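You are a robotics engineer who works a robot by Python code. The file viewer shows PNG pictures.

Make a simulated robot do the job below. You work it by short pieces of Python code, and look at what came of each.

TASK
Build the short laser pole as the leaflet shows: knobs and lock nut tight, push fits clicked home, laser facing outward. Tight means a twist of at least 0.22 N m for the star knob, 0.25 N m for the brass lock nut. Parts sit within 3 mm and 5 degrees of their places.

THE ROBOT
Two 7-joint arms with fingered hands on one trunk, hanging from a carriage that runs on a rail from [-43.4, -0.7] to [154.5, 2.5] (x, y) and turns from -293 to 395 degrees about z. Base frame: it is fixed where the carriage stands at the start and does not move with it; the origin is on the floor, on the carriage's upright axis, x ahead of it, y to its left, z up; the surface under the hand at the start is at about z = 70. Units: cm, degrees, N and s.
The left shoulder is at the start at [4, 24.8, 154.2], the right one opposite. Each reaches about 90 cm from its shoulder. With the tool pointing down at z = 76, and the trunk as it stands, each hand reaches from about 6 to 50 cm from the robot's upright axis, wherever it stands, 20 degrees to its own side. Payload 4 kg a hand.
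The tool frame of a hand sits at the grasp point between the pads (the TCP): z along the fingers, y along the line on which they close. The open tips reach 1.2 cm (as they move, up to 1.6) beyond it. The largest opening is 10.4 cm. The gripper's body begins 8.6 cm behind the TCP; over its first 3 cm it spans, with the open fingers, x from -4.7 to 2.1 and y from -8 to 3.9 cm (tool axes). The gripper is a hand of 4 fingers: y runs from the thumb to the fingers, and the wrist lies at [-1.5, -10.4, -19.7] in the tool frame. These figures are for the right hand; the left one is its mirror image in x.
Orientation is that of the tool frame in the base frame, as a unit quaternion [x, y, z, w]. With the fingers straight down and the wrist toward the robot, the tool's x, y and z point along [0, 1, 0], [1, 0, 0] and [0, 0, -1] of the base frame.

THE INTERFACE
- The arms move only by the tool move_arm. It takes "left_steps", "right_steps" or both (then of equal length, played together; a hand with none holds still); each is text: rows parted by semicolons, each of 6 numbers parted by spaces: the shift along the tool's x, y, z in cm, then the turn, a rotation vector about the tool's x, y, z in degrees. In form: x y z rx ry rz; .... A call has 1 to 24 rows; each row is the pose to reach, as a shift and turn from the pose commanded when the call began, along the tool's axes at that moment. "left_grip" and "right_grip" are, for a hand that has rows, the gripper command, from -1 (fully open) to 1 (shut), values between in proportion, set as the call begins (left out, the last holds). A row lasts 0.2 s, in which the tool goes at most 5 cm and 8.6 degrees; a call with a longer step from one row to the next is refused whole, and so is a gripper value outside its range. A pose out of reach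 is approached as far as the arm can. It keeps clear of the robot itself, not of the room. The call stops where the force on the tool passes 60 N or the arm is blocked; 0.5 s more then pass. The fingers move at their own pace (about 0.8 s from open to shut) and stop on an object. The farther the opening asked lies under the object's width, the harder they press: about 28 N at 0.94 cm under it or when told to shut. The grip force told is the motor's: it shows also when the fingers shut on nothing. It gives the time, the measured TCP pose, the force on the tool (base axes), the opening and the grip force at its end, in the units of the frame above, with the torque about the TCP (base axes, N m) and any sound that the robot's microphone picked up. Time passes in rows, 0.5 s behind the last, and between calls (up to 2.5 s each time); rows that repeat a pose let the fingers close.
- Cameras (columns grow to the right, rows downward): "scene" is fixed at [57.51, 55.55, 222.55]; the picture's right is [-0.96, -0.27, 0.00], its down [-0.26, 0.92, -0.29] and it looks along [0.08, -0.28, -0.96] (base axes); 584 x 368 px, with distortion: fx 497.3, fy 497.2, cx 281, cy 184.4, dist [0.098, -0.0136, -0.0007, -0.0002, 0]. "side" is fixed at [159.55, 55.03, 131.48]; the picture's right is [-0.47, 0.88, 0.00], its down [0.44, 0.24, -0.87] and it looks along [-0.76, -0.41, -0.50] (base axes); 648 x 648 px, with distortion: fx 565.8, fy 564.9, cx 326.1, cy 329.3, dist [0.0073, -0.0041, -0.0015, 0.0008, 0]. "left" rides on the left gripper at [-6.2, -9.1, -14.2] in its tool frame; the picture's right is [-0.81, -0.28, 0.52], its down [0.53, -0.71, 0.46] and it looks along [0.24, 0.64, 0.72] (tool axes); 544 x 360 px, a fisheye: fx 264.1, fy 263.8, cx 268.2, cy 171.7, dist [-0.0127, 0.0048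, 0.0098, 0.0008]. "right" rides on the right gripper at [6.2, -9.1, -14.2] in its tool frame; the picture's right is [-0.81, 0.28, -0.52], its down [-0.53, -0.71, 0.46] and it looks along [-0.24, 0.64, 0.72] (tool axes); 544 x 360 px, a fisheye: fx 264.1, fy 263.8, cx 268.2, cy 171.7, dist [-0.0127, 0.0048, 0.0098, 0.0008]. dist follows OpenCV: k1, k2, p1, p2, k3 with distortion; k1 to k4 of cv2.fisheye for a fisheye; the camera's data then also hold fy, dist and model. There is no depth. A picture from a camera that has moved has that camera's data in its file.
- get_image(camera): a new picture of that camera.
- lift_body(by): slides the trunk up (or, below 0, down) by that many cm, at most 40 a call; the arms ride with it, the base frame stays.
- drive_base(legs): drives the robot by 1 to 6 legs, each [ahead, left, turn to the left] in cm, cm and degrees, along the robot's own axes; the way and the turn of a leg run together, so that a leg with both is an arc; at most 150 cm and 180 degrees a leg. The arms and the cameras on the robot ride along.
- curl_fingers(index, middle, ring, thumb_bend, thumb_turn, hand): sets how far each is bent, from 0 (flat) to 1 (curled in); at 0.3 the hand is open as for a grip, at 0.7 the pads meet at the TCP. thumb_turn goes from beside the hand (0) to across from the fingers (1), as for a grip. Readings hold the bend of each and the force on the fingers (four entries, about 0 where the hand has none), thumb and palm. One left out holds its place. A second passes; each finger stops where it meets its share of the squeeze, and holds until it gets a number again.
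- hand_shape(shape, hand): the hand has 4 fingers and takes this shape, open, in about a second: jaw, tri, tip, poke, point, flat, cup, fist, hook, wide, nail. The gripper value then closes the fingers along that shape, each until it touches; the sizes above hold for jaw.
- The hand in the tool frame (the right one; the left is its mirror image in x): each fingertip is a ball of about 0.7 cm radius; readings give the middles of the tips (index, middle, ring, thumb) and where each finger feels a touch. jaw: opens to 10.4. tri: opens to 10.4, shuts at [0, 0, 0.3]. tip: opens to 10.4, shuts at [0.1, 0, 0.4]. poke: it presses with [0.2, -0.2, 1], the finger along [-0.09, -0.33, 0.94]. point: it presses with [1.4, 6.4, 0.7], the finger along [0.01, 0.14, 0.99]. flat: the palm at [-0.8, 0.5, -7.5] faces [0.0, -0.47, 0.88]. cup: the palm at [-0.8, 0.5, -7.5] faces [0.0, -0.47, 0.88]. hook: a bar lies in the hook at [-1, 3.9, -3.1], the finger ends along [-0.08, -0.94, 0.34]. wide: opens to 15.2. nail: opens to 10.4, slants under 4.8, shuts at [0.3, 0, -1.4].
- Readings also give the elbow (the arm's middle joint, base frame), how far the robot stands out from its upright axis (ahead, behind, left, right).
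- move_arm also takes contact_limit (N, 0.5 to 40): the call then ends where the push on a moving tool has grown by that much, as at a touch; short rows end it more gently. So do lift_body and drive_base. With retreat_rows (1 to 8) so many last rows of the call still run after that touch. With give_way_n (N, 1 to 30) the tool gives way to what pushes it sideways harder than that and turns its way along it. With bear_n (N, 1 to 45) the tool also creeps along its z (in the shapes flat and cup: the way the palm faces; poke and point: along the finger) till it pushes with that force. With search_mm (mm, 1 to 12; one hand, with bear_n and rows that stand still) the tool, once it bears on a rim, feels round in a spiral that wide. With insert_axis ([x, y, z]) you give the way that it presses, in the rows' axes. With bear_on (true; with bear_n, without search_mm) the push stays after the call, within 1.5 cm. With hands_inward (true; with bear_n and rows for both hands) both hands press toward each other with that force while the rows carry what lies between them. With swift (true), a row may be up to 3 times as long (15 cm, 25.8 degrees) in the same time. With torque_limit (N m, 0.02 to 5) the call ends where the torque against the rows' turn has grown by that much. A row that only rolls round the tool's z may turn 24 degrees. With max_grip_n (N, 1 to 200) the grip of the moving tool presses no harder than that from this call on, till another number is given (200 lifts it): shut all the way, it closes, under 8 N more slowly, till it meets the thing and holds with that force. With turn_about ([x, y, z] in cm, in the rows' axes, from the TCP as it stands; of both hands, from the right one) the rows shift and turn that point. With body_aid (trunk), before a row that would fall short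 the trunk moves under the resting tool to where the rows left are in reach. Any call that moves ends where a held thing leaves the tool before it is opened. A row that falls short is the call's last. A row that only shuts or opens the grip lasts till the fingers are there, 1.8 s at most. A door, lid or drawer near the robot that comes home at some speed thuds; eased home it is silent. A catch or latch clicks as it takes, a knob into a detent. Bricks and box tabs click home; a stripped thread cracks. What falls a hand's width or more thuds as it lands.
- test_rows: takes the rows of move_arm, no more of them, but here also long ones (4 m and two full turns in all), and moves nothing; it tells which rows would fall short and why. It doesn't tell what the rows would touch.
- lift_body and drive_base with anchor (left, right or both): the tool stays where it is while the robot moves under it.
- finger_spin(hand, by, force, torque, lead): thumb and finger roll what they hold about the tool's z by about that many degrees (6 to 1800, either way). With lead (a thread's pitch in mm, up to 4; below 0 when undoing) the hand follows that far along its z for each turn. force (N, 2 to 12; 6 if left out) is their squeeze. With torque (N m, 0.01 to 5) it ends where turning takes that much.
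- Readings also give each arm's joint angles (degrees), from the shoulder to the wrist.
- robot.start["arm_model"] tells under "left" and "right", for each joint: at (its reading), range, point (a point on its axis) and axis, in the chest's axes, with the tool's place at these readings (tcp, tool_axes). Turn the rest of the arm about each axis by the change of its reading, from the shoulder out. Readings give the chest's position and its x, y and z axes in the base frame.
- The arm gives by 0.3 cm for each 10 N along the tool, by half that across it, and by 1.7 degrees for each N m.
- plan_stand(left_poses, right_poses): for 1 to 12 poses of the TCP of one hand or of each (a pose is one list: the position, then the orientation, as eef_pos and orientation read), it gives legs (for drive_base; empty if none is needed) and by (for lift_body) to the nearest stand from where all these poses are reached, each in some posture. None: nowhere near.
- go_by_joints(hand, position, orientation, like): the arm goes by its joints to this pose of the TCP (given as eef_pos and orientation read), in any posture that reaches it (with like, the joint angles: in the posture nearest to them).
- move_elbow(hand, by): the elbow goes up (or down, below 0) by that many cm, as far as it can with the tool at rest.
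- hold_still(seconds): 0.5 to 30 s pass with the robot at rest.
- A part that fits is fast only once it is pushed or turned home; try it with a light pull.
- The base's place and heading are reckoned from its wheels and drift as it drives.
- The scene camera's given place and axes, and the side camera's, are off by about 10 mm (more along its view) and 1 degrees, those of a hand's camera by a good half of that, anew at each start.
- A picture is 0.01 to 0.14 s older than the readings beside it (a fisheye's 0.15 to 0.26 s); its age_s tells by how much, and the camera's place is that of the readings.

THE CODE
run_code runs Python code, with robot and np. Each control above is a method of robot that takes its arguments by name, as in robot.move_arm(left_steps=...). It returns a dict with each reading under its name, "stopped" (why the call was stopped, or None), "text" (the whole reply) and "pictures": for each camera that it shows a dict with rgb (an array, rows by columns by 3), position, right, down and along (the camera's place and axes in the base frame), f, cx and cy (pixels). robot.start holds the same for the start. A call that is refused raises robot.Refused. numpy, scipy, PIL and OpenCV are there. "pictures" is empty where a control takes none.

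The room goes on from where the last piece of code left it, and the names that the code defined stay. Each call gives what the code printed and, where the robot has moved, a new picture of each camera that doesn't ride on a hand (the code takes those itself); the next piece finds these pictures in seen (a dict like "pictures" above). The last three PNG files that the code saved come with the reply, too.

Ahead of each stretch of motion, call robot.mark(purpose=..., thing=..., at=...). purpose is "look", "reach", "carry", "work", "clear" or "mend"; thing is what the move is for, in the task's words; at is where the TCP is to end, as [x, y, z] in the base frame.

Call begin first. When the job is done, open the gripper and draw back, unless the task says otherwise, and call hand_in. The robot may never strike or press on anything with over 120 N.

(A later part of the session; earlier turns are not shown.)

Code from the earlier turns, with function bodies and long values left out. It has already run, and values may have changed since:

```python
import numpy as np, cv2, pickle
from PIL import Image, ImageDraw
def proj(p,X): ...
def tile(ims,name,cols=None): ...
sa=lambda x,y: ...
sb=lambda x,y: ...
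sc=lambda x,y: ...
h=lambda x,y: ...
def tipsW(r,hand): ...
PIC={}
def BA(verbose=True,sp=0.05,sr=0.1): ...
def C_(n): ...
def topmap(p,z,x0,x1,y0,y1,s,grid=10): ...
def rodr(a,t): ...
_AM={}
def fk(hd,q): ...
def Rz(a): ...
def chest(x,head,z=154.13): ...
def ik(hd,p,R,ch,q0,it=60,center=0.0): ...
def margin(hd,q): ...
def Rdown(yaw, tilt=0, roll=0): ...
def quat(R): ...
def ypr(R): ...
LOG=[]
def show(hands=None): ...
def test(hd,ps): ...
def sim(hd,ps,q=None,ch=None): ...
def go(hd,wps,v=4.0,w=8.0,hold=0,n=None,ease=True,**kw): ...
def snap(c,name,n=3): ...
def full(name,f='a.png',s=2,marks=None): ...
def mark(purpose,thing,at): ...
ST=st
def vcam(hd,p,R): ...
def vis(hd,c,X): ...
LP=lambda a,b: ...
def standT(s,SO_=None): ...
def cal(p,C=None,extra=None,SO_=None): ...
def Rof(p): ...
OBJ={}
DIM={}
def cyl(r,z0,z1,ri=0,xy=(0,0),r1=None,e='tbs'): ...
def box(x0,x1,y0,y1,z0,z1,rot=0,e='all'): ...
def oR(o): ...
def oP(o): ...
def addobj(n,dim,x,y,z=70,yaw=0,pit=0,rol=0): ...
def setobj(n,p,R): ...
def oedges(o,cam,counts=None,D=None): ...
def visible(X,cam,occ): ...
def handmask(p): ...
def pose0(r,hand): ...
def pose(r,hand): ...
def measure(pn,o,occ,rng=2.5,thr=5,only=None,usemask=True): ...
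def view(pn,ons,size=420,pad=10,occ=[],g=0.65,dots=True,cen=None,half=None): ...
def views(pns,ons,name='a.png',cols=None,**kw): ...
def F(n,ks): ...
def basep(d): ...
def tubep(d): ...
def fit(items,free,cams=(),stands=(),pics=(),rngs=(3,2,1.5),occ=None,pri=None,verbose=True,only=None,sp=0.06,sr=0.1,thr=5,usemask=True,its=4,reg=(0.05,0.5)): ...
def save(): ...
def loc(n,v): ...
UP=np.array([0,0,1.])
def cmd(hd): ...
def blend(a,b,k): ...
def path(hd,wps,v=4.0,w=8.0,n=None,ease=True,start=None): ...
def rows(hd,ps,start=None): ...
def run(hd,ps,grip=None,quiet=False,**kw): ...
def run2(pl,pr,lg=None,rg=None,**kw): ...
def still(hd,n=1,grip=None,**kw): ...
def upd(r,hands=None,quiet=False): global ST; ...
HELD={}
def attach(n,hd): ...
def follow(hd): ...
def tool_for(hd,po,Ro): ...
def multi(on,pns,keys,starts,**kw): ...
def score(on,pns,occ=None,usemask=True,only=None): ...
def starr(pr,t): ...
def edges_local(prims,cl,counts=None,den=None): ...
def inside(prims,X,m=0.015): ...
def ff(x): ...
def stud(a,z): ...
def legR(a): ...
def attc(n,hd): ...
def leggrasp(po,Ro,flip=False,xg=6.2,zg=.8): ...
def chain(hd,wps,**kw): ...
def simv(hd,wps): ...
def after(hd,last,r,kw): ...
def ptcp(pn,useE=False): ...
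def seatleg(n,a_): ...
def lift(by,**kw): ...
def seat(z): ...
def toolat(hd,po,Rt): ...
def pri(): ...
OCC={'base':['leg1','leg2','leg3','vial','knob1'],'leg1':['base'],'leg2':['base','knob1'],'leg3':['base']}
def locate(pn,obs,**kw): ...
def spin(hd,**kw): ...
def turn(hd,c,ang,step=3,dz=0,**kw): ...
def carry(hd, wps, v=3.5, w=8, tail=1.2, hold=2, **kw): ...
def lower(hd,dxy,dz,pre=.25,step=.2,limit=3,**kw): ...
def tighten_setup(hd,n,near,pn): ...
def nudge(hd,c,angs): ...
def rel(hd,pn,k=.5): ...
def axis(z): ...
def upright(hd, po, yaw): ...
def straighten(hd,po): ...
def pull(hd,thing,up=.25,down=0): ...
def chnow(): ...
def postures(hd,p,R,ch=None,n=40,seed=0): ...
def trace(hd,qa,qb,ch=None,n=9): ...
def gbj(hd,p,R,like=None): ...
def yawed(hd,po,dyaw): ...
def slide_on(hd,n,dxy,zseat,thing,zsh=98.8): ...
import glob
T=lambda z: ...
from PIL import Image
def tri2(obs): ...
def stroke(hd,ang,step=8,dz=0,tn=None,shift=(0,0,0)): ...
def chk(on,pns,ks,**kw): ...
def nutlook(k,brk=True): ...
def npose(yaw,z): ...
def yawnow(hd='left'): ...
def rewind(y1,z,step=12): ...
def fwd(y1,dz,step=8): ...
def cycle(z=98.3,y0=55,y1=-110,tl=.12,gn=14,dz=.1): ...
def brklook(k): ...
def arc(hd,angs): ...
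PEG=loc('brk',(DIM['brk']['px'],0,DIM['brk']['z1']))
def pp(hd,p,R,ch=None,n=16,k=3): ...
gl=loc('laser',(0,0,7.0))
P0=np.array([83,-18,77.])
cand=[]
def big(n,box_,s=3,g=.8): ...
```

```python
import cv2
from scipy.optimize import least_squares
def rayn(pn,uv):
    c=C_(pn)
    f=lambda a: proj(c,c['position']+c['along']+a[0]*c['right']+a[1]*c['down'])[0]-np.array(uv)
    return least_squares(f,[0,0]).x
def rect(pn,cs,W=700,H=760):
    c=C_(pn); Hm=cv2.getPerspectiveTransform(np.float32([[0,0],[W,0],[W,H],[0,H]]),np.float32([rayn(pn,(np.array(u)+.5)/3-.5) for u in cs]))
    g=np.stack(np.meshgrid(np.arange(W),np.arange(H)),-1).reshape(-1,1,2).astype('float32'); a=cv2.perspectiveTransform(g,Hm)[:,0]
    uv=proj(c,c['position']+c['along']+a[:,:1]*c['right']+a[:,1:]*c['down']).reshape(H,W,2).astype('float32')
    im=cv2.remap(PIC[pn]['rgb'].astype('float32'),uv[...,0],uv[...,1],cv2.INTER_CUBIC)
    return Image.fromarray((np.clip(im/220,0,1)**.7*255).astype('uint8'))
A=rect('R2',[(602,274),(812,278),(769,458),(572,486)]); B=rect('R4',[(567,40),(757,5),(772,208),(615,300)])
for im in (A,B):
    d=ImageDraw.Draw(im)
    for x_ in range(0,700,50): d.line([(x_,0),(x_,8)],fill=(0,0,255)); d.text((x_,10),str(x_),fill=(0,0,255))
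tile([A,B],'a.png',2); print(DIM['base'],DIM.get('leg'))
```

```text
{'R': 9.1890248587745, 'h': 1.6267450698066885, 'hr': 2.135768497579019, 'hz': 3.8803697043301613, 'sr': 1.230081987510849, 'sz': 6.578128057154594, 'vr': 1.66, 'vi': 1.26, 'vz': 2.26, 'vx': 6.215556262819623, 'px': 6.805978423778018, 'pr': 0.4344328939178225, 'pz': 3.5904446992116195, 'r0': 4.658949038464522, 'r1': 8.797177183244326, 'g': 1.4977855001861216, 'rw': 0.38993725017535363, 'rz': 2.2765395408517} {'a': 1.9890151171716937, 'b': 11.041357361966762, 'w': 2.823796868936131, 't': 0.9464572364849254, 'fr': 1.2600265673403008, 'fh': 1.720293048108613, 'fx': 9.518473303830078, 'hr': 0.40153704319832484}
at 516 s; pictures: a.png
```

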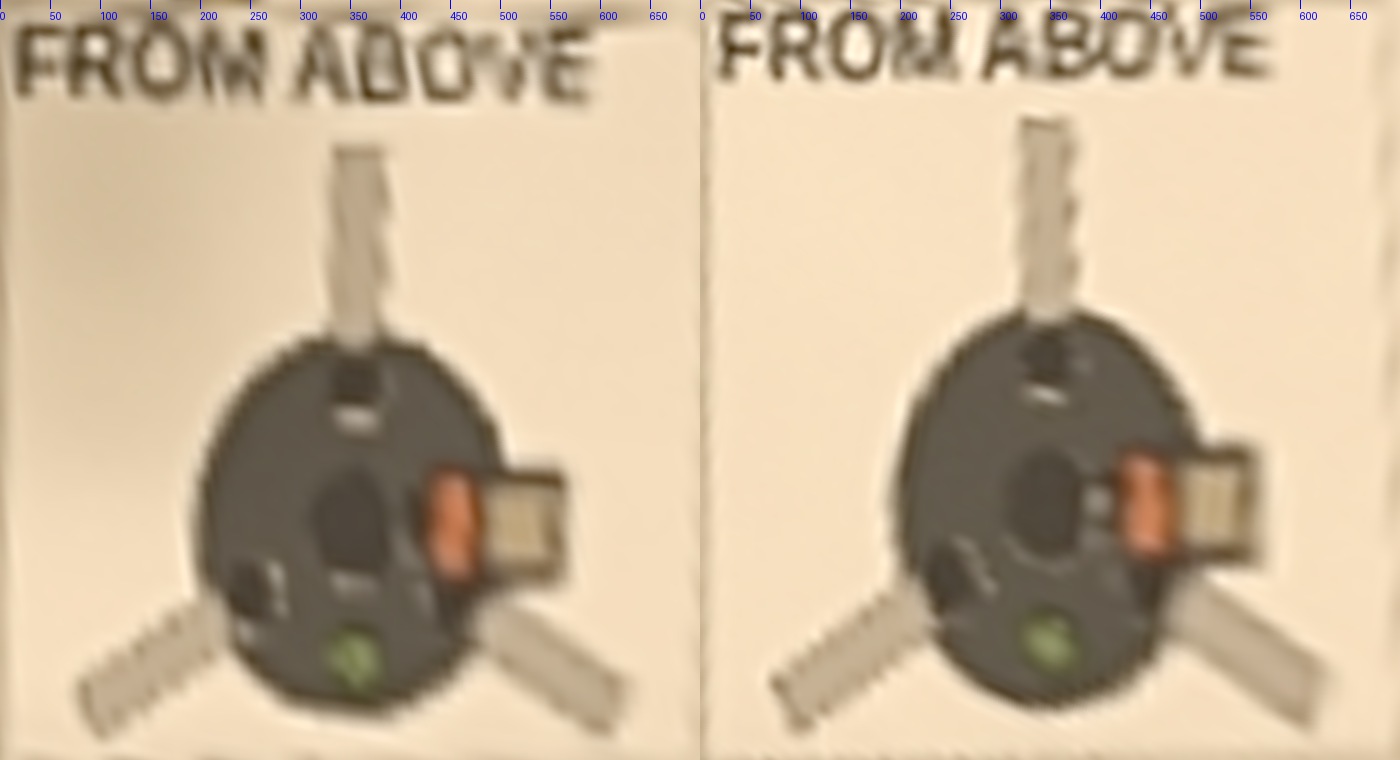

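```python
RD=Rdown(12); gD=loc('disc',(0,0,.86))-RD@np.array([0,-.15,.38]); print(gD,OBJ['disc'],DIM['disc'])
RB=Rdown(191); gB=loc('batt',(0,0,4.42))-RB@np.array([0,-.15,.36]); print(gB)
p,R=cmd('left')
wl=[(p+UP*5.8,Rz(3)@R),(np.array([62,22.5,103.5]),Rdown(-45)),(np.array([50,17,90.]),Rdown(-8)),(gD+UP*5,RD),(gD+UP*3,RD)]
pl_=[(p,R)]*2+path('left',wl,n=19)+[wl[-1]]*2
p,R=cmd('right')
wr=[(p-R[:,2]*4,R),(np.array([76,9.5,98.5]),Rdown(179,-30)),(np.array([92,14,91.]),Rdown(186,-10)),(gB+UP*5,RB),(gB+UP*3,RB)]
pr=[(p,R)]*2+path('right',wr,n=19)+[wr[-1]]*2
for hd,ps in (('left',pl_),('right',pr)): sim(hd,ps); test(hd,ps)
print([x[0].round(1).tolist() for x in pl_[:9]]); print([x[0].round(1).tolist() for x in pr[:9]])
```

```text
[46.39 13.75 71.39] {'dim': 'disc', 'x': 46.24120203585037, 'y': 13.71874113531819, 'z': 70.15340091765883, 'yaw': 0, 'pit': 0, 'rol': 0} {'r': 2.8121430459257213, 'h': 1.1608162556393338, 'pr': 0.3, 'pz': 1.8}
[100.34  18.71  74.94]
sim err 0.01 margin 19 elbow ymin -3 [ -20.   43.  -42.   78.   98.  -26. -110.] [ 27.  -3. 124.]
test: every row is in reach
left fingertips at the last pose, as now bent (base frame): [[48.8, 13.3, 73.9], [48.6, 15.1, 73.9], [45.5, 16.1, 80.9], [43.2, 13.1, 74.0]]
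sim err 0.01 margin 3 elbow ymin -15 [  43.   52. -129.   81.    2.   18.   15.] [120.  20. 132.]
test: every row is in reach
right fingertips at the last pose, as now bent (base frame): [[98.6, 18.2, 77.4], [100.4, 19.3, 83.6], [100.4, 21.1, 84.3], [102.5, 18.8, 77.5]]
[[69.1, 21.9, 97.8], [69.1, 21.9, 97.8], [69.1, 21.9, 99.5], [69.1, 21.9, 102.3], [68.5, 22.0, 103.6], [65.7, 22.3, 103.5], [62.9, 22.5, 103.5], [60.5, 22.4, 103.2], [58.3, 21.8, 102.0]]
[[68.7, 12.2, 93.9], [68.7, 12.2, 93.9], [68.6, 11.3, 95.1], [68.7, 9.9, 97.3], [71.2, 9.6, 98.1], [73.8, 9.5, 98.4], [76.4, 9.5, 98.5], [79.0, 9.7, 98.1], [81.5, 10.2, 97.4]]
at 516 s; pictures: scene, side
```

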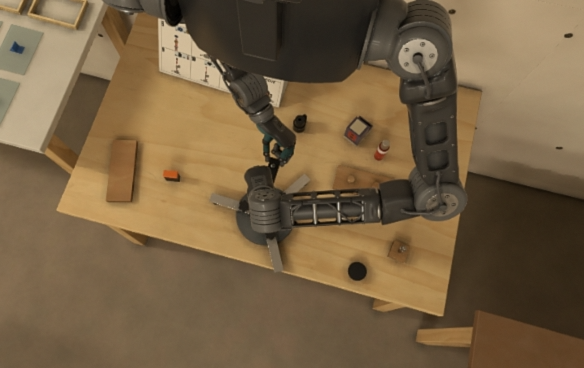

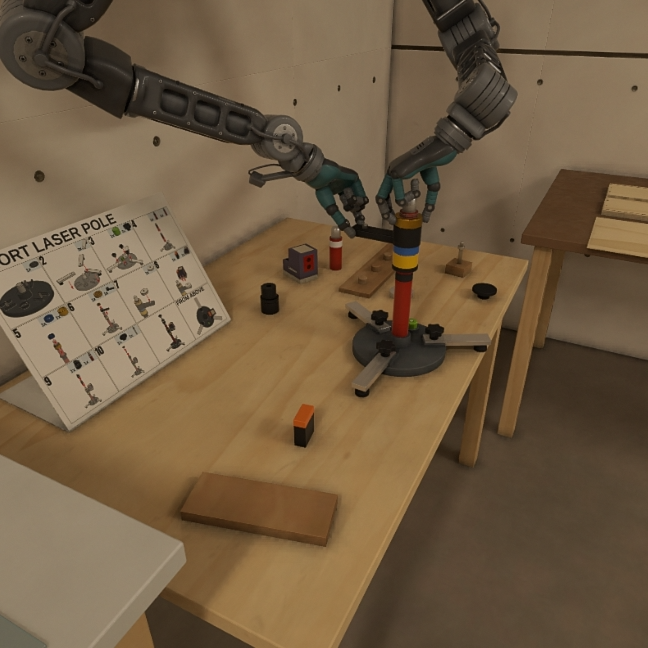

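```python
p,R=cmd('left')
wl=[(p+UP*6.4,Rz(3)@R),(np.array([62,22.5,104.]),Rdown(-45)),(np.array([50,17,90.]),Rdown(-8)),(gD+UP*5,RD),(gD+UP*2.5,RD)]
pl_=[(p,R)]*2+path('left',wl,n=20)+[wl[-1]]*2
pr=pr+[pr[-1]]
mark('reach','grey disc',gD)
r=run2(pl_,pr,lg=-.5,rg=-.2)
snap('left','L78');snap('right','R78');snap('side','D78');snap('scene','S78')
fit([('brk',['D78','S78'])],F('brk','yaw pit'),occ=OCC)
o=dict(OBJ['disc']); locate('L78',['disc']); locate('R78',['batt'])
for hd,pn,pt in(('left','L78',loc('disc',(0,0,.86))),('right','R78',loc('batt',(0,0,4.42)))):
    x,Rm=ptcp(pn,True); print(hd,'grip point in tool',Rm.T@(pt-x))
tile([view('L78',['disc'],size=500,pad=30),view('R78',['batt'],size=500,pad=30),view('D78',['brk','nut'],size=500,occ=['nut'])],'a.png',3)
```

```text
t 521.8 stopped: None | chest z 148.89
  >> left joints allow a turn about the tool's z of: [220.0, -90.0] | right joints allow a turn about the tool's z of: [120.0, -200.0]
  left [46.44 13.71 73.77] ypr [11.8 -0.1 -0.1] F [-0.5, -0.2, 0.8] T [0.01, 0.04, 0.02] w 7.92 g 0.1 tri ff [0.1, 0.1, 0.0, 0.0, 0.0, 0.0]
    q [-13, 46, -54, 76, 111, -21, -116] elb [25.0, -0.0, 124.0] tips [[-0.91, 4.6, 0.34], [0.86, 4.57, 0.46], [2.55, -0.67, -5.65], [0.07, -4.79, 0.28]]
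     left_mean force [-0.46, -0.19, -0.44]
  right [100.25  18.36  77.92] ypr [190.7  -0.1  -0.4] F [0.1, -0.8, -0.1] T [-0.02, 0.0, -0.02] w 6.45 g 0.1 tip ff [0.1, 0.0, 0.0, 0.1, 0.0, 0.1]
    q [8, 57, -78, 81, 119, -27, -123] elb [122.0, 10.0, 129.0] tips [[-0.01, 3.77, 0.39], [-0.77, -0.25, -4.77], [-2.47, -0.76, -5.53], [-0.02, -3.91, 0.27]]
     right_mean force [0.08, -0.25, 0.36]
brk: yaw=-89.87(0.21) pit=0.25(0.16)
brk/D78 171 0.21 | brk/S78 138 0.19

L78 [-0.07  0.04 -0.01  0.04  0.06  0.04] disc/L78 80 0.31

R78 [ 0.01  0.08  0.01  0.13  0.02 -0.05] batt/R78 216 0.25
left grip point in tool [ 0.08 -0.15  2.87]
right grip point in tool [-0.25 -0.4   3.23]
at 522 s; pictures: scene, side, a.png
```

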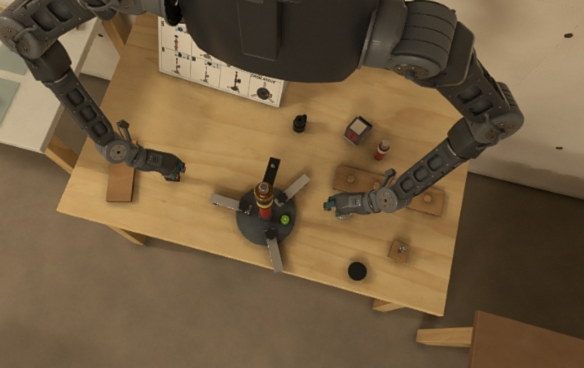

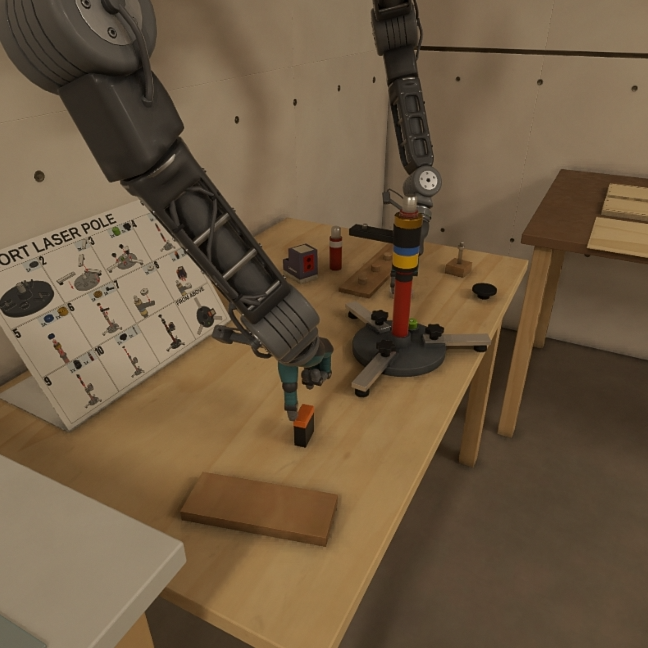

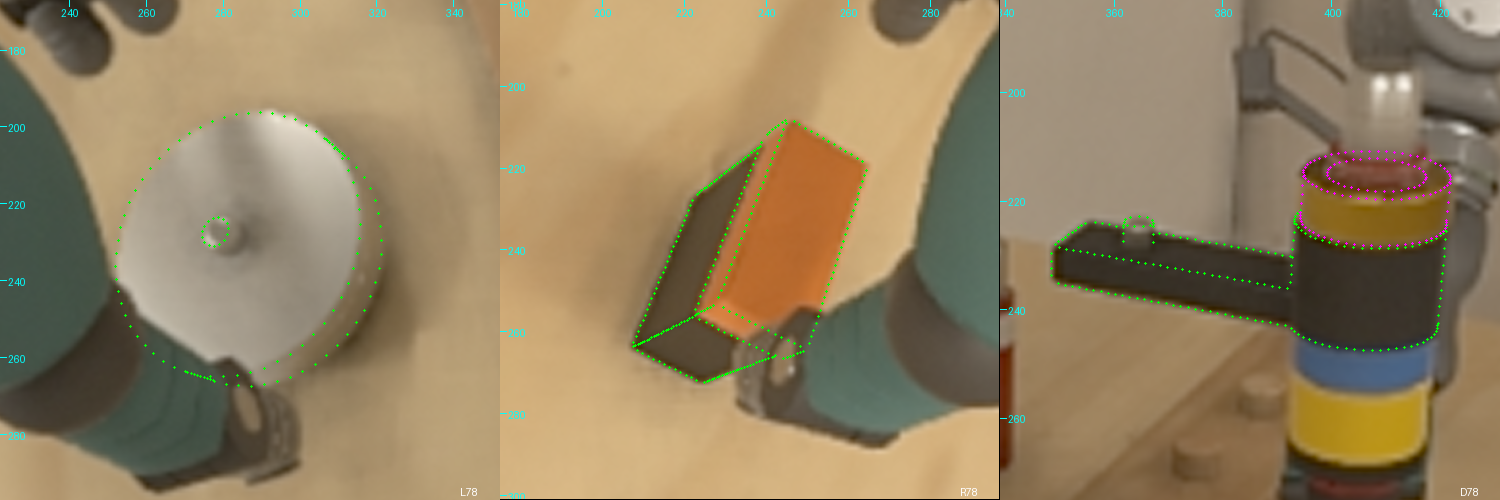

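```python
def corr(hd,pn,pt,t0,R):
    x,Rm=ptcp(pn,True); return pose(ST,hd)[0]+(pt-x)-R@np.array(t0)
g1=corr('left','L78',loc('disc',(0,0,.86)),(0,-.15,.38),RD); g2=corr('right','R78',loc('batt',(0,0,4.42)),(0,-.15,.36),RB)
print(g1,g2)
r=run2(path('left',[(g1+UP*1.0,RD),(g1,RD)],n=6)+[(g1,RD)],path('right',[(g2+UP*1.4,RB),(g2,RB)],n=6)+[(g2,RB)])
snap('left','L79');snap('right','R79'); locate('L79',['disc']); locate('R79',['batt'])
ok=True
for hd,pn,pt in(('left','L79',loc('disc',(0,0,.86))),('right','R79',loc('batt',(0,0,4.42)))):
    x,Rm=ptcp(pn,True); e=Rm.T@(pt-x); print(hd,'grip point in tool',e); ok&=abs(e[0])<.25 and abs(e[1]+.15)<.35 and abs(e[2]-.37)<.25
if ok:
    r=run2([cmd('left')]*2,[cmd('right')]*2,lg=1,rg=1,max_grip_n=14)
    snap('left','L80');snap('right','R80')
    tile([view('L80',['disc'],size=500,pad=30),view('R80',['batt'],size=500,pad=30)],'a.png',2)
```

```text
[46.43 13.79 71.28] [100.43  18.66  75.05]
t 523.6 stopped: None | chest z 148.85
  >> left joints allow a turn about the tool's z of: [220.0, -90.0] | right joints allow a turn about the tool's z of: [120.0, -200.0]
  left [46.51 13.82 71.32] ypr [11.8 -0.1 -0.1] F [0.1, 0.4, -0.4] T [0.0, -0.01, 0.02] w 7.92 g 0.0 tri ff [0.0, 0.1, 0.1, 0.1, 0.0, 0.0]
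    q [-12, 40, -53, 68, 114, -23, -123] elb [28.0, -0.0, 123.0] tips [[-0.91, 4.6, 0.34], [0.86, 4.57, 0.46], [2.55, -0.67, -5.65], [0.07, -4.79, 0.28]]
  right [100.29  18.55  75.1 ] ypr [190.7  -0.1  -0.4] F [-0.1, 0.1, 0.7] T [0.03, 0.04, -0.01] w 6.45 g 0.2 tip ff [0.0, 0.0, 0.0, 0.0, 0.1, 0.0]
    q [7, 52, -76, 73, 121, -30, -128] elb [120.0, 10.0, 127.0] tips [[-0.01, 3.77, 0.39], [-0.77, -0.25, -4.77], [-2.47, -0.76, -5.53], [-0.02, -3.91, 0.27]]

L79 [ 0.03  0.    0.03  0.02 -0.04 -0.01] disc/L79 73 0.36

R79 [ 0.08  0.08 -0.04  0.13 -0.04 -0.07] batt/R79 241 0.40
left grip point in tool [ 0.07 -0.18  0.37]
right grip point in tool [-0.08 -0.28  0.33]
t 525.9 stopped: None | chest z 148.85
  >> left joints allow a turn about the tool's z of: [220.0, -90.0] | right joints allow a turn about the tool's z of: [120.0, -200.0]
  left [46.51 13.85 71.32] ypr [11.8 -0.1 -0.1] F [-0.1, -0.3, -0.4] T [0.03, -0.02, 0.04] w 4.64 g 13.9 tri ff [6.3, 7.5, 0.0, 0.1, 13.3, 0.0]
    q [-12, 40, -53, 68, 114, -23, -123] elb [28.0, -0.0, 123.0] tips [[-0.93, 3.1, 0.38], [0.97, 2.9, 0.34], [2.45, -0.69, -6.35], [0.03, -3.39, 0.28]]
     left_mean force [-0.09, -0.12, 0.02]
     left_touch [[-0.84, 2.55, 0.44], [0.72, 2.53, 0.35], None, [0.06, -2.96, 0.36]]
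  right [100.29  18.56  75.1 ] ypr [190.7  -0.2  -0.3] F [-0.5, 0.2, -0.2] T [0.0, 0.0, 0.01] w 3.49 g 14.7 tip ff [13.8, 0.0, 0.0, 0.0, 13.8, 0.0]
    q [7, 52, -76, 73, 121, -30, -128] elb [120.0, 10.0, 127.0] tips [[0.02, 2.2, 0.45], [-0.79, -0.3, -5.61], [-2.51, -0.57, -6.4], [-0.02, -2.9, 0.29]]
     right_mean force [0.04, 0.09, 0.23]
     right_touch [[-0.01, 1.74, 0.41], None, None, [-0.01, -2.37, 0.3]]
at 526 s; pictures: scene, side, a.png
```

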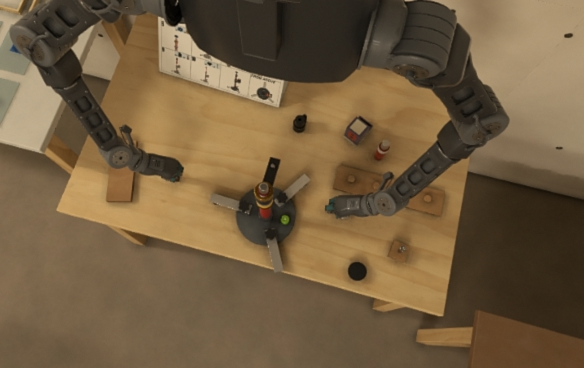

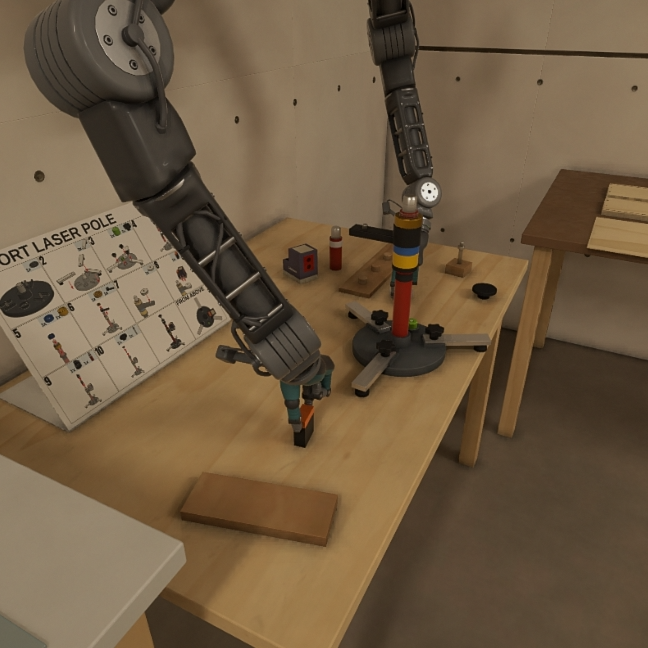

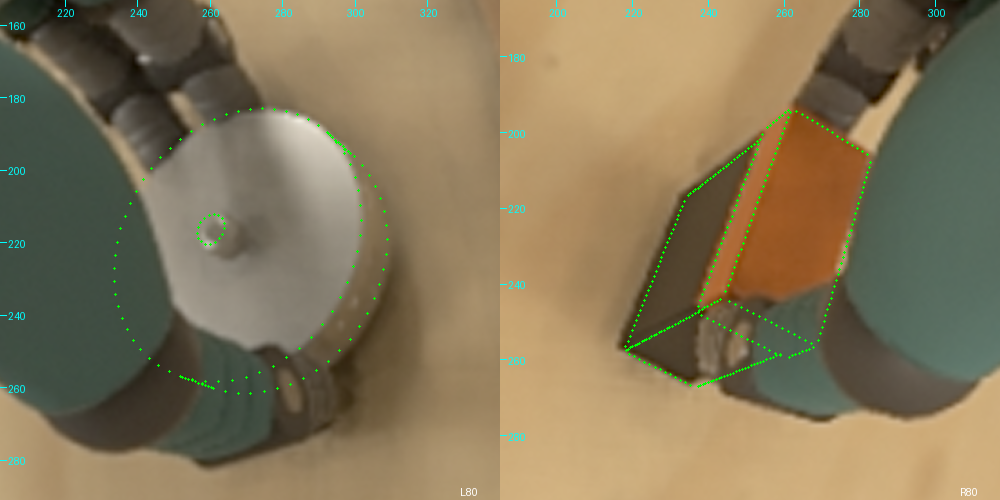

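```python
PIC['L80']['E']=PIC['L79']['E'].copy(); PIC['R80']['E']=PIC['R79']['E'].copy()
fit([('disc',['L80'])],F('disc','x y')); fit([('batt',['R80'])],F('batt','x y yaw'))
def attp(n,hd,pn):
    x,R=ptcp(pn,True); HELD[hd]=(n,R.T@(oP(OBJ[n])-x),R.T@oR(OBJ[n])); print('in hand',n,HELD[hd][1])
attp('disc','left','L80'); attp('batt','right','R80')
OBJ['brk'].update(x=69.03,y=22.15,z=92.92,yaw=-90.1,pit=.25,rol=0)
PEG=loc('brk',(DIM['brk']['px'],0,DIM['brk']['z1'])); print(PEG)
t=upright('left',PEG+UP*1.35,5); p,R=cmd('left')
pl_=carry('left',[(p+UP*8+np.array([1.5,0,0]),R),(np.array([56,13.5,94.]),Rdown(8)),(np.array([65,13.9,98.5]),Rdown(5)),t],v=3.5,tail=.9)
p,R=cmd('right'); WB=(np.array([84.5,16.5,97.]),Rdown(180))
pr=path('right',[(p+UP*8+np.array([-1,0,0]),R),(np.array([92,17,93.]),Rdown(184)),WB],n=len(pl_)-2)
for hd,ps in (('left',pl_),('right',pr)): sim(hd,ps); test(hd,ps)
mark('carry','grey disc',upright('left',PEG,5)[0])
r=run2(pl_,pr); follow('left'); follow('right')
for c_,n in [('left','L'),('right','R'),('side','D'),('scene','S')]: snap(c_,n+'81')
OCC['brk']=['nut','spig','tubeB','disc']; OCC['nut']=['spig','tubeB']; OCC['spig']=['nut']
locate('L81',['brk','nut','spig']); locate('R81',['brk','nut','spig'])
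fit([('disc',['L81','R81','D81'])],F('disc','x y z pit rol'))
print('disc-peg',oP(OBJ['disc'])-PEG)
tile([view(n+'81',['disc','brk'],size=550,occ=['disc']) for n in 'LRD'],'a.png',3)
```

```text
disc: x=46.24(0.02) y=13.71(0.02)
disc/L80 56 0.34
batt: x=100.58(0.02) y=18.78(0.01) yaw=102.18(0.30)
batt/R80 189 0.45
in hand disc [ 0.03 -0.2   1.23]
in hand batt [-0.06 -0.39  4.75]
[69.02 13.97 94.17]
sim err 0.01 margin 12 elbow ymin -1 [ -7.  44. -66. 127.  23. -48. -21.] [ 26.   2. 124.]
test: every row is in reach
left fingertips at the last pose, as now bent (base frame): [[72.2, 13.3, 96.3], [71.9, 15.1, 96.3], [68.2, 16.3, 103.0], [65.7, 13.6, 96.4]]
sim err 0.01 margin 14 elbow ymin 7 [ -6.  64. -62. 130.  41. -35. -32.] [125.   7. 132.]
test: every row is in reach
right fingertips at the last pose, as now bent (base frame): [[82.4, 16.6, 96.4], [84.8, 17.4, 102.5], [85.1, 19.1, 103.2], [87.5, 16.6, 96.5]]
t 529.2 stopped: None | chest z 148.83
  >> left joints allow a turn about the tool's z of: [240.0, -100.0] | right joints allow a turn about the tool's z of: [170.0, -230.0]
  left [69.23 13.87 96.96] ypr [5.1 0.1 0.1] F [0.1, 0.1, -0.5] T [-0.03, 0.01, -0.03] w 4.63 g 14.0 tri ff [6.7, 7.5, 0.0, 0.0, 13.7, 0.1]
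    q [-15, 41, -58, 127, 23, -51, -28] elb [28.0, -2.0, 123.0] tips [[-0.9, 2.86, 0.32], [0.97, 2.9, 0.34], [2.54, -0.52, -6.48], [0.03, -3.39, 0.28]]
     left_touch [[-0.82, 2.5, 0.44], [0.77, 2.54, 0.42], None, [0.02, -2.92, 0.24]]
  right [84.44 16.28 97.05] ypr [180.2   0.2   0.1] F [0.1, 0.7, -1.2] T [0.0, 0.0, 0.01] w 3.38 g 14.4 tip ff [13.9, 0.1, 0.1, 0.0, 13.9, 0.1]
    q [10, 67, -79, 130, 37, -31, -23] elb [125.0, 10.0, 134.0] tips [[0.02, 2.2, 0.45], [-0.77, -0.29, -5.91], [-2.49, -0.34, -6.59], [-0.02, -2.9, 0.29]]
     right_touch [[0.0, 1.82, 0.38], None, None, [-0.01, -2.41, 0.29]]

L81 [-0.04  0.01  0.02  0.03  0.05  0.01] brk/L81 129 0.37 | nut/L81 61 0.66 | spig/L81 18 0.21

R81 [ 0.09  0.05 -0.1   0.05 -0.2  -0.06] brk/R81 101 0.23 | spig/R81 25 0.30
disc: x=69.00(0.02) y=13.74(0.02) z=95.59(0.02) pit=0.60(0.71) rol=-2.63(0.68)
disc/L81 62 0.29 | disc/R81 40 0.17 | disc/D81 38 0.21
disc-peg [-0.02 -0.23  1.43]
at 529 s; pictures: scene, side, a.png
```

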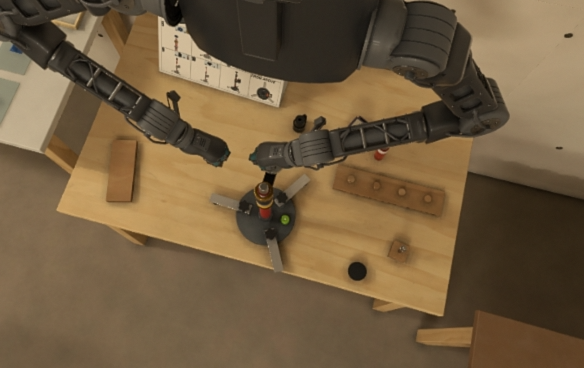

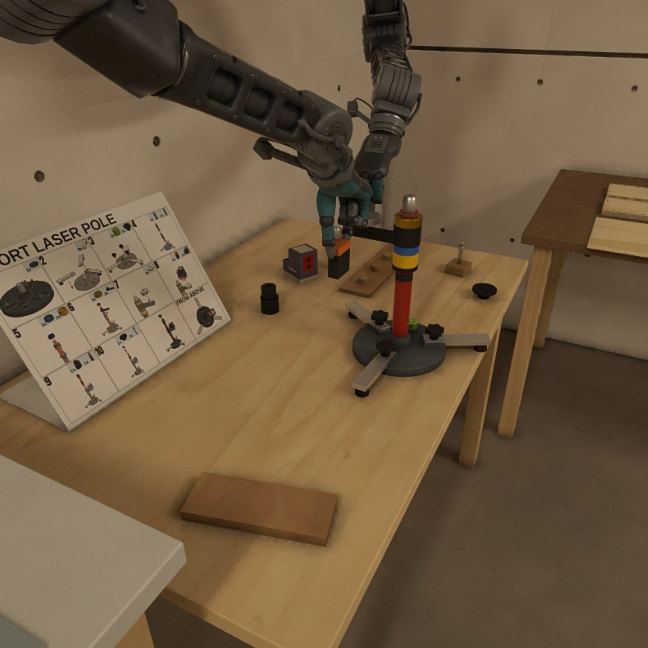

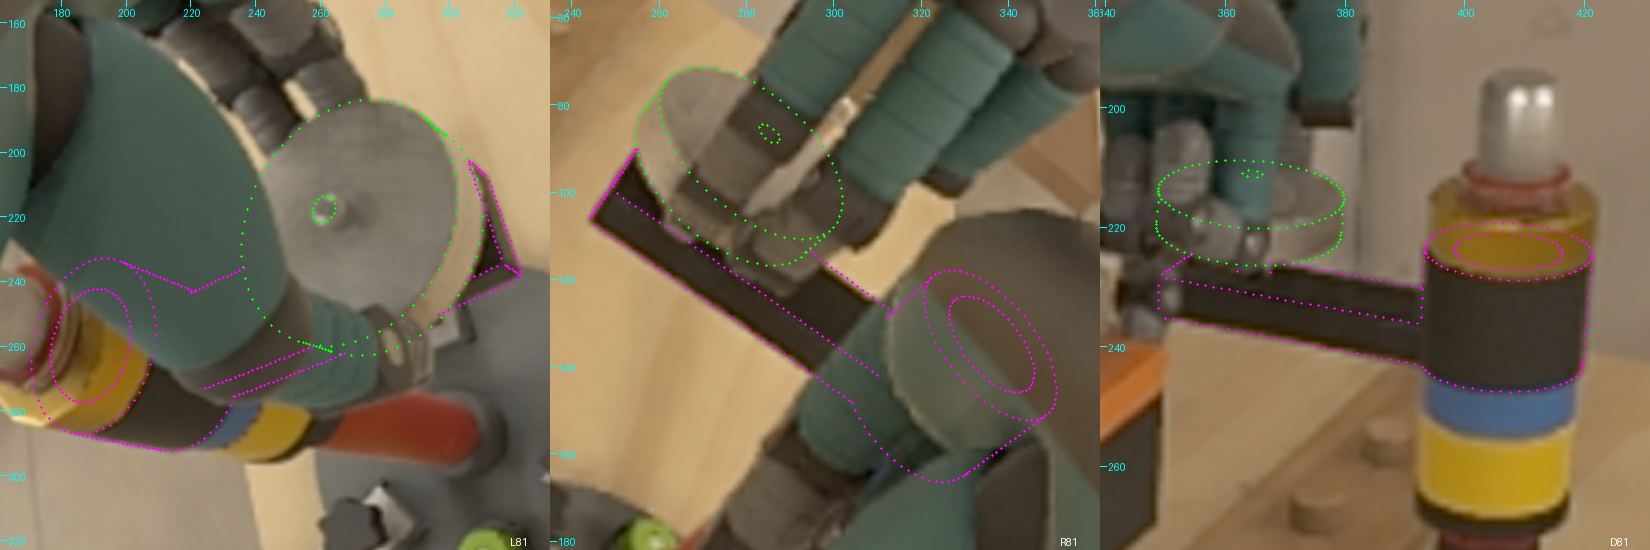

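```python
OFFD=pose(ST,'left')[0][2]-OBJ['disc']['z']
r=lower('left',(0.02,0.2),1.75,pre=.3,step=.15,limit=6)
print('disc bottom above arm',pose(r,'left')[0][2]-OFFD-PEG[2])
for c_,n in [('left','L'),('right','R'),('side','D')]: snap(c_,n+'82')
OBJ['disc'].update(x=PEG[0],y=PEG[1],z=pose(r,'left')[0][2]-OFFD,pit=0,rol=0)
locate('L82',['brk','nut','spig']); locate('R82',['brk','nut','spig'])
fit([('disc',['L82','R82','D82'])],F('disc','x y z pit rol'))
print('disc-peg',oP(OBJ['disc'])-PEG)
tile([view(n+'82',['disc','brk'],size=550,occ=['disc']) for n in 'LRD'],'a.png',3)
```

```text
t 532.0 stopped: None | chest z 148.83
  >> left joints allow a turn about the tool's z of: [240.0, -80.0] | heard: snap
  left [69.26 14.12 95.29] ypr [ 5.1 -0.1 -0.1] F [0.6, -2.1, 3.9] T [0.0, 0.04, -0.04] w 4.53 g 14.1 tri ff [6.6, 6.2, 0.0, 0.0, 13.0, 0.0]
    q [-14, 40, -58, 124, 24, -49, -29] elb [28.0, -1.0, 123.0] tips [[-0.9, 2.86, 0.32], [0.9, 2.81, 0.37], [2.54, -0.52, -6.48], [-0.04, -3.42, 0.23]]
     left_touch [[-0.72, 2.59, 0.27], [0.72, 2.47, 0.09], None, [-0.11, -2.87, 0.27]]
    off target [ 0.02 -0.    0.21]
    went [ 0.04  0.2  -1.54]
disc bottom above arm -0.24367449222181392

L82 [ 0.12  0.09  0.04  0.09 -0.11 -0.03] brk/L82 99 0.21 | nut/L82 63 0.59

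R82 [ 0.05  0.03 -0.07  0.04 -0.13 -0.04] brk/R82 37 0.30 | spig/R82 22 0.40
disc: x=68.90(0.03) y=13.97(0.02) z=94.23(0.02) pit=-1.37(0.80) rol=-0.44(0.71)
disc/L82 53 0.45 | disc/R82 38 0.31 | disc/D82 34 0.33
disc-peg [-0.12  0.01  0.06]
at 532 s; pictures: scene, side, a.png
```

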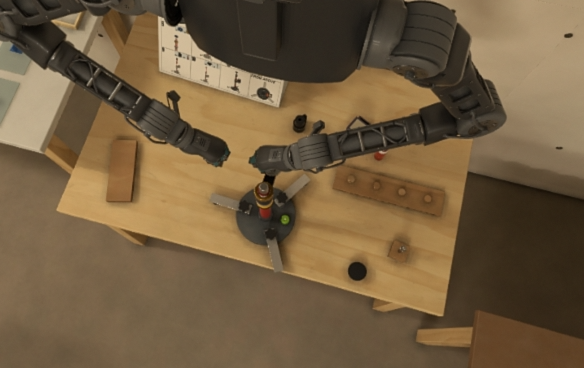

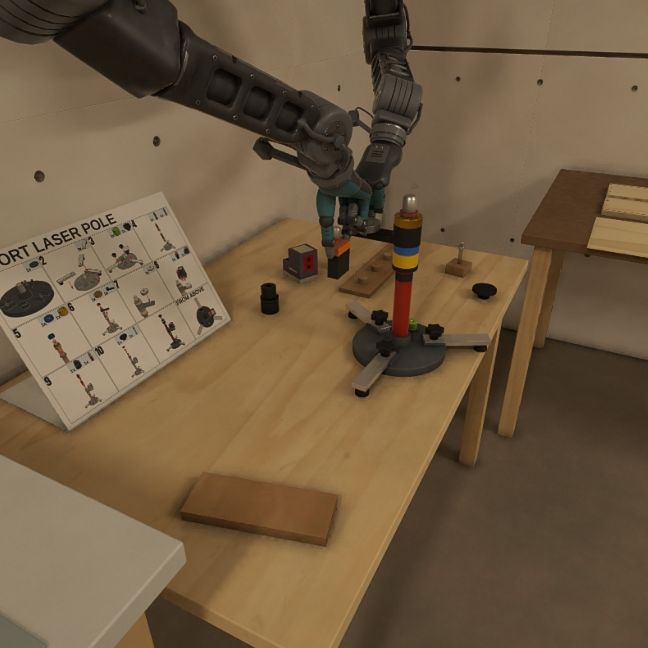

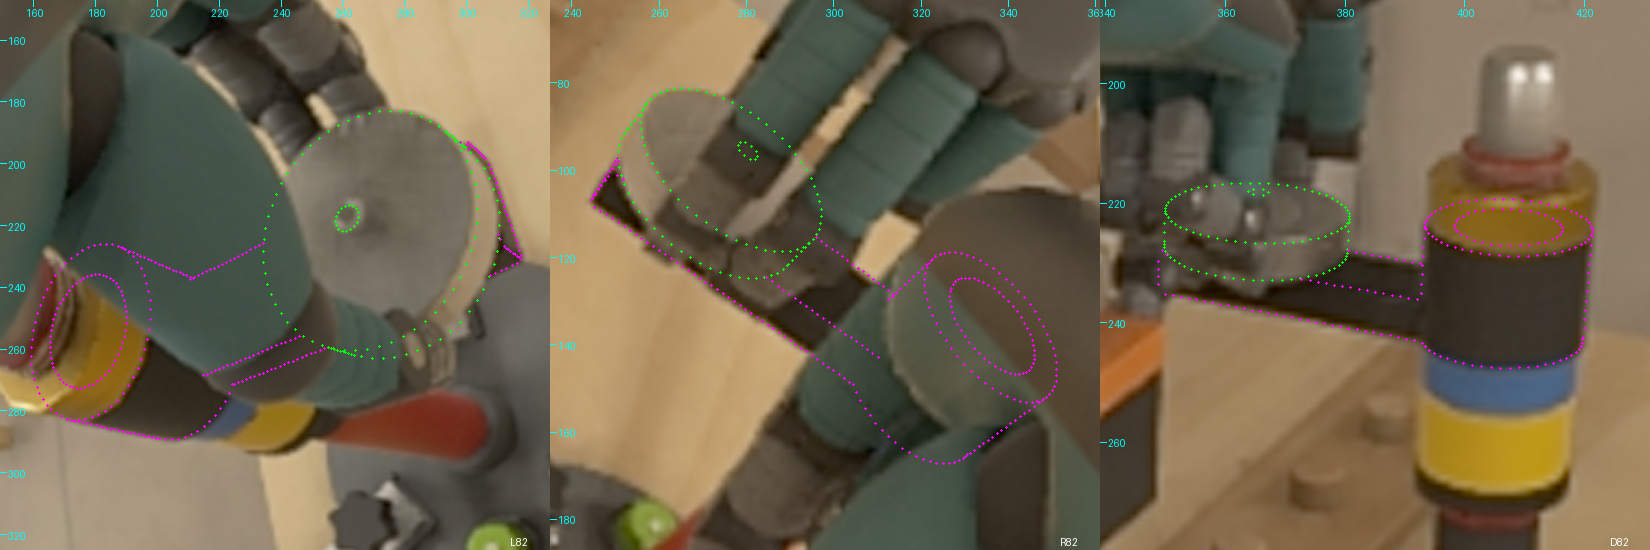

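```python
r=pull('left','grey disc',up=.5)
HELD.pop('left')
p,R=cmd('left')
def laserplan(yp,turn_):
    RL=Rdown(yp); gL=loc('laser',(0,0,6.7))-RL@np.array([0,-.15,.38])
    w1=[(p+UP*3.5,R),(np.array([62,9,98.]),Rdown(5+(yp-5)*.25)),(np.array([51,-8,87.]),Rdown(5+(yp-5)*.9)),(gL+UP*4,RL),(gL,RL)]
    a=path('left',w1,v=4,w=8)
    RT=Rdown(yp+turn_); gT=PEG+UP*(1.16+6.7+1)+np.array([0,-1.32,0])-RT@np.array([0,-.15,.38])
    w2=[(gL+UP*8,RL),(np.array([54,-3,97.]),Rdown(yp+turn_*.35)),(np.array([62,8,104.]),Rdown(yp+turn_*.8)),(gT+UP*1.5,RT),(gT,RT)]
    b=path('left',w2,v=4,w=8,start=(gL,RL))
    return a,b
for yp,tn_ in [(64.9,-155),(-115.1,205),(-25.1,-155),(154.9,-155)]:
    a,b=laserplan(yp,tn_); print('##',yp,len(a),len(b)); sim('left',a); sim('left',a+b)
    k=int(np.ceil((len(a)+len(b))/22)); test('left',a[k-1::k]+[a[-1]]+b[k-1::k][:-1]+[b[-1]])
```

```text
t 532.9 stopped: None | chest z 148.82
  >> left joints allow a turn about the tool's z of: [240.0, -90.0]
  left [69.08 14.1  95.23] ypr [ 5.   0.1 -0.1] F [2.5, -0.4, -3.4] T [-0.06, -0.01, -0.01] w 4.53 g 14.0 tri ff [7.5, 7.8, 0.0, 0.0, 12.9, 0.1]
    q [-14, 40, -58, 124, 24, -49, -29] elb [28.0, -1.0, 122.0] tips [[-0.9, 2.86, 0.32], [0.96, 2.89, 0.45], [2.54, -0.52, -6.48], [-0.04, -3.42, 0.23]]
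     left_mean force [2.45, -1.05, -4.06]
     left_touch [[-0.81, 2.5, 0.23], [0.73, 2.55, 0.18], None, [-0.16, -2.88, 0.22]]
    off target [-0.16 -0.02 -0.35]
## 64.9 13 23
sim err 0.00 margin 5 elbow ymin -13 [-31.  43. -80.  75. -94. -51. 130.] [ 27.  -9. 127.]
sim err 0.01 margin 2 elbow ymin -13 [ 41.  24. -95. 119.  75. -88. -86.] [ 35.  24. 125.]
test: every row is in reach
left fingertips at the last pose, as now bent (base frame): [[68.0, 9.6, 102.9], [69.8, 9.6, 102.9], [71.4, 13.0, 109.8], [68.8, 15.9, 103.0]]
## -115.1 19 29
sim err 0.00 margin 12 elbow ymin -1 [  -0.   37. -101.   88.   31.  -67. -124.] [ 29.   3. 121.]
sim err 4.47 margin 1 elbow ymin -10 [-30.  28. -70. 132. -54. -82.  68.] [ 35. -10. 122.]
test: left hand would fall short: row 14, 15 (row 14: joint 4 at its end (1 is at the shoulder); short by 2.5 cm and 15.0 degrees; another posture of the arm reaches the last pose; with body_aid the robot looks for a place from which the rows are in reach)
left fingertips at the last pose, as now bent (base frame): [[69.8, 15.7, 102.9], [68.0, 15.7, 102.9], [66.4, 12.3, 109.8], [69.0, 9.4, 103.0]]
## -25.1 13 23
sim err 0.00 margin 10 elbow ymin -1 [  -0.   52. -105.   87.   41.   -1.  -62.] [ 23.   3. 127.]
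sim err 0.01 margin 9 elbow ymin -1 [  65.   -9. -125.  114.   80. -102. -137.] [ 54.  33. 134.]
test: left hand would fall short: row 18 (row 18: the arm would meet the robot's body; short by 0.1 cm and 7.0 degrees; no clear posture reaches the last pose from here; it does with the tool turned by [0.0, -15.0, 0.0] degrees about the base axes; with body_aid the robot looks for a place from which the rows are in reach)
left fingertips at the last pose, as now bent (base frame): [[65.9, 13.6, 102.9], [65.9, 11.8, 102.9], [69.3, 10.1, 109.8], [72.2, 12.7, 103.0]]
## 154.9 22 23
sim err 0.01 margin 9 elbow ymin -16 [-44.  23. -56.  76. -58. -74. 162.] [ 37. -16. 125.]
sim err 6.09 margin 1 elbow ymin -18 [ 11.  49. -82. 138.  23. -54.  -9.] [ 24.   9. 126.]
test: left hand would fall short: row 14, 15 (row 14: joint 4 at its end (1 is at the shoulder); short by 2.6 cm and 12.0 degrees; another posture of the arm reaches the last pose; with body_aid the robot looks for a place from which the rows are in reach)
left fingertips at the last pose, as now bent (base frame): [[72.0, 11.7, 102.9], [72.0, 13.5, 102.9], [68.6, 15.1, 109.8], [65.7, 12.5, 103.0]]
at 533 s; pictures: scene, side
```

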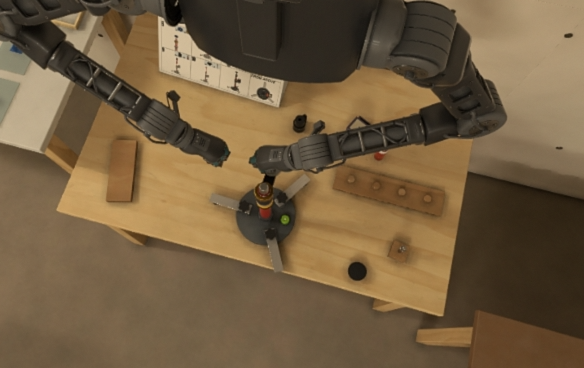

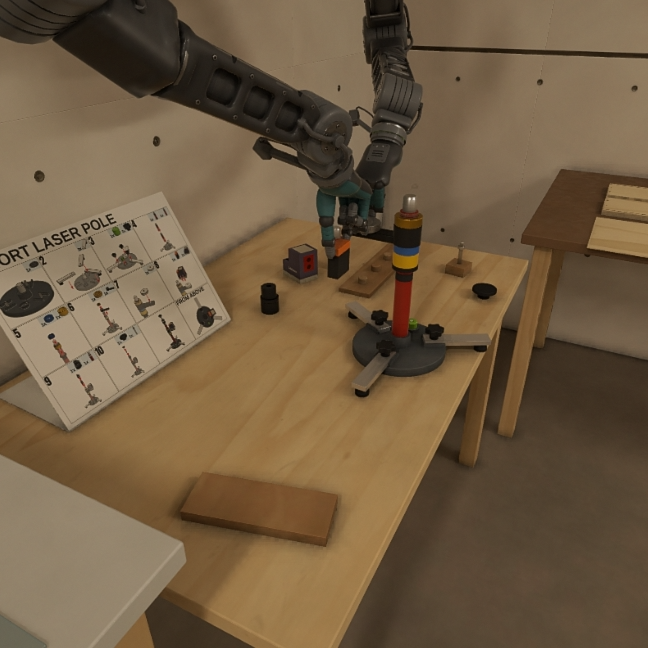

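```python
p,R=cmd('left'); RL=Rdown(64.9); gL=loc('laser',(0,0,6.6))-RL@np.array([0,-.15,.38])
w1=[(p+UP*3.3,R),(np.array([63,9,98.]),Rdown(18)),(np.array([52,-7,88.]),Rdown(57)),(gL+UP*5,RL),(gL+UP*3,RL)]
ps=[(p-UP*.3,R)]*2+path('left',w1,n=17)+[w1[-1]]*2
sim('left',ps); test('left',ps)
mark('reach','laser',gL)
r=run('left',ps,grip=-.42)
for c_,n in [('left','L'),('right','R'),('side','D'),('scene','S')]: snap(c_,n+'83')
locate('L83',['laser']); x,Rm=ptcp('L83',True); print('grip point in tool',Rm.T@(loc('laser',(0,0,6.6))-x), ypr(Rm))
locate('R83',['brk','nut','spig'])
fit([('disc',['R83','D83','S83'])],F('disc','x y z pit rol'))
fit([('brk',['R83','D83','S83'])],F('brk','yaw pit'),occ=OCC)
tile([view('L83',['laser'],size=550,pad=25),view('R83',['disc','brk'],size=550,occ=['disc']),view('D83',['disc','brk'],size=550,occ=['disc'])],'a.png',3)
```

```text
sim err 0.00 margin 9 elbow ymin -9 [-28.  48. -87.  83. -88. -56. 126.] [ 25.  -8. 128.]
test: every row is in reach
left fingertips at the last pose, as now bent (base frame): [[50.9, -9.1, 79.6], [49.2, -8.3, 79.6], [46.3, -10.7, 86.5], [47.5, -14.5, 79.7]]
t 537.3 stopped: None | chest z 148.67
  >> left joints allow a turn about the tool's z of: [260.0, -200.0]
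  left [ 48.9  -11.39  80.06] ypr [64.8 -0.1 -0.2] F [-0.9, -0.9, -0.4] T [0.02, 0.01, -0.01] w 7.38 g 0.1 tri ff [0.0, 0.0, 0.0, 0.0, 0.0, 0.0]
    q [-46, 45, -62, 83, -104, -44, 128] elb [26.0, -13.0, 130.0] tips [[-0.93, 4.43, 0.37], [0.74, 4.46, 0.42], [2.5, -0.71, -5.58], [-0.01, -4.44, 0.29]]
     left_mean force [-0.05, 0.33, 0.06]
    off target [ 0.01 -0.04 -0.08]

L83 [-0.1   0.05  0.07  0.17  0.15 -0.05] laser/L83 698 0.24
grip point in tool [-0.16 -0.27  3.44] [64.85  0.18 -0.27]

R83 [ 0.06  0.03 -0.06  0.05 -0.13 -0.03] brk/R83 81 0.27 | spig/R83 22 0.37
disc: x=69.01(0.04) y=13.98(0.02) z=94.28(0.03) pit=1.17(0.53) rol=1.05(0.68)
disc/R83 95 0.18 | disc/D83 74 0.22 | disc/S83 72 0.34
brk: yaw=-90.30(0.38) pit=0.16(0.28)
brk/R83 75 0.17 | brk/D83 129 0.20 | brk/S83 81 0.26
at 537 s; pictures: scene, side, a.png
```

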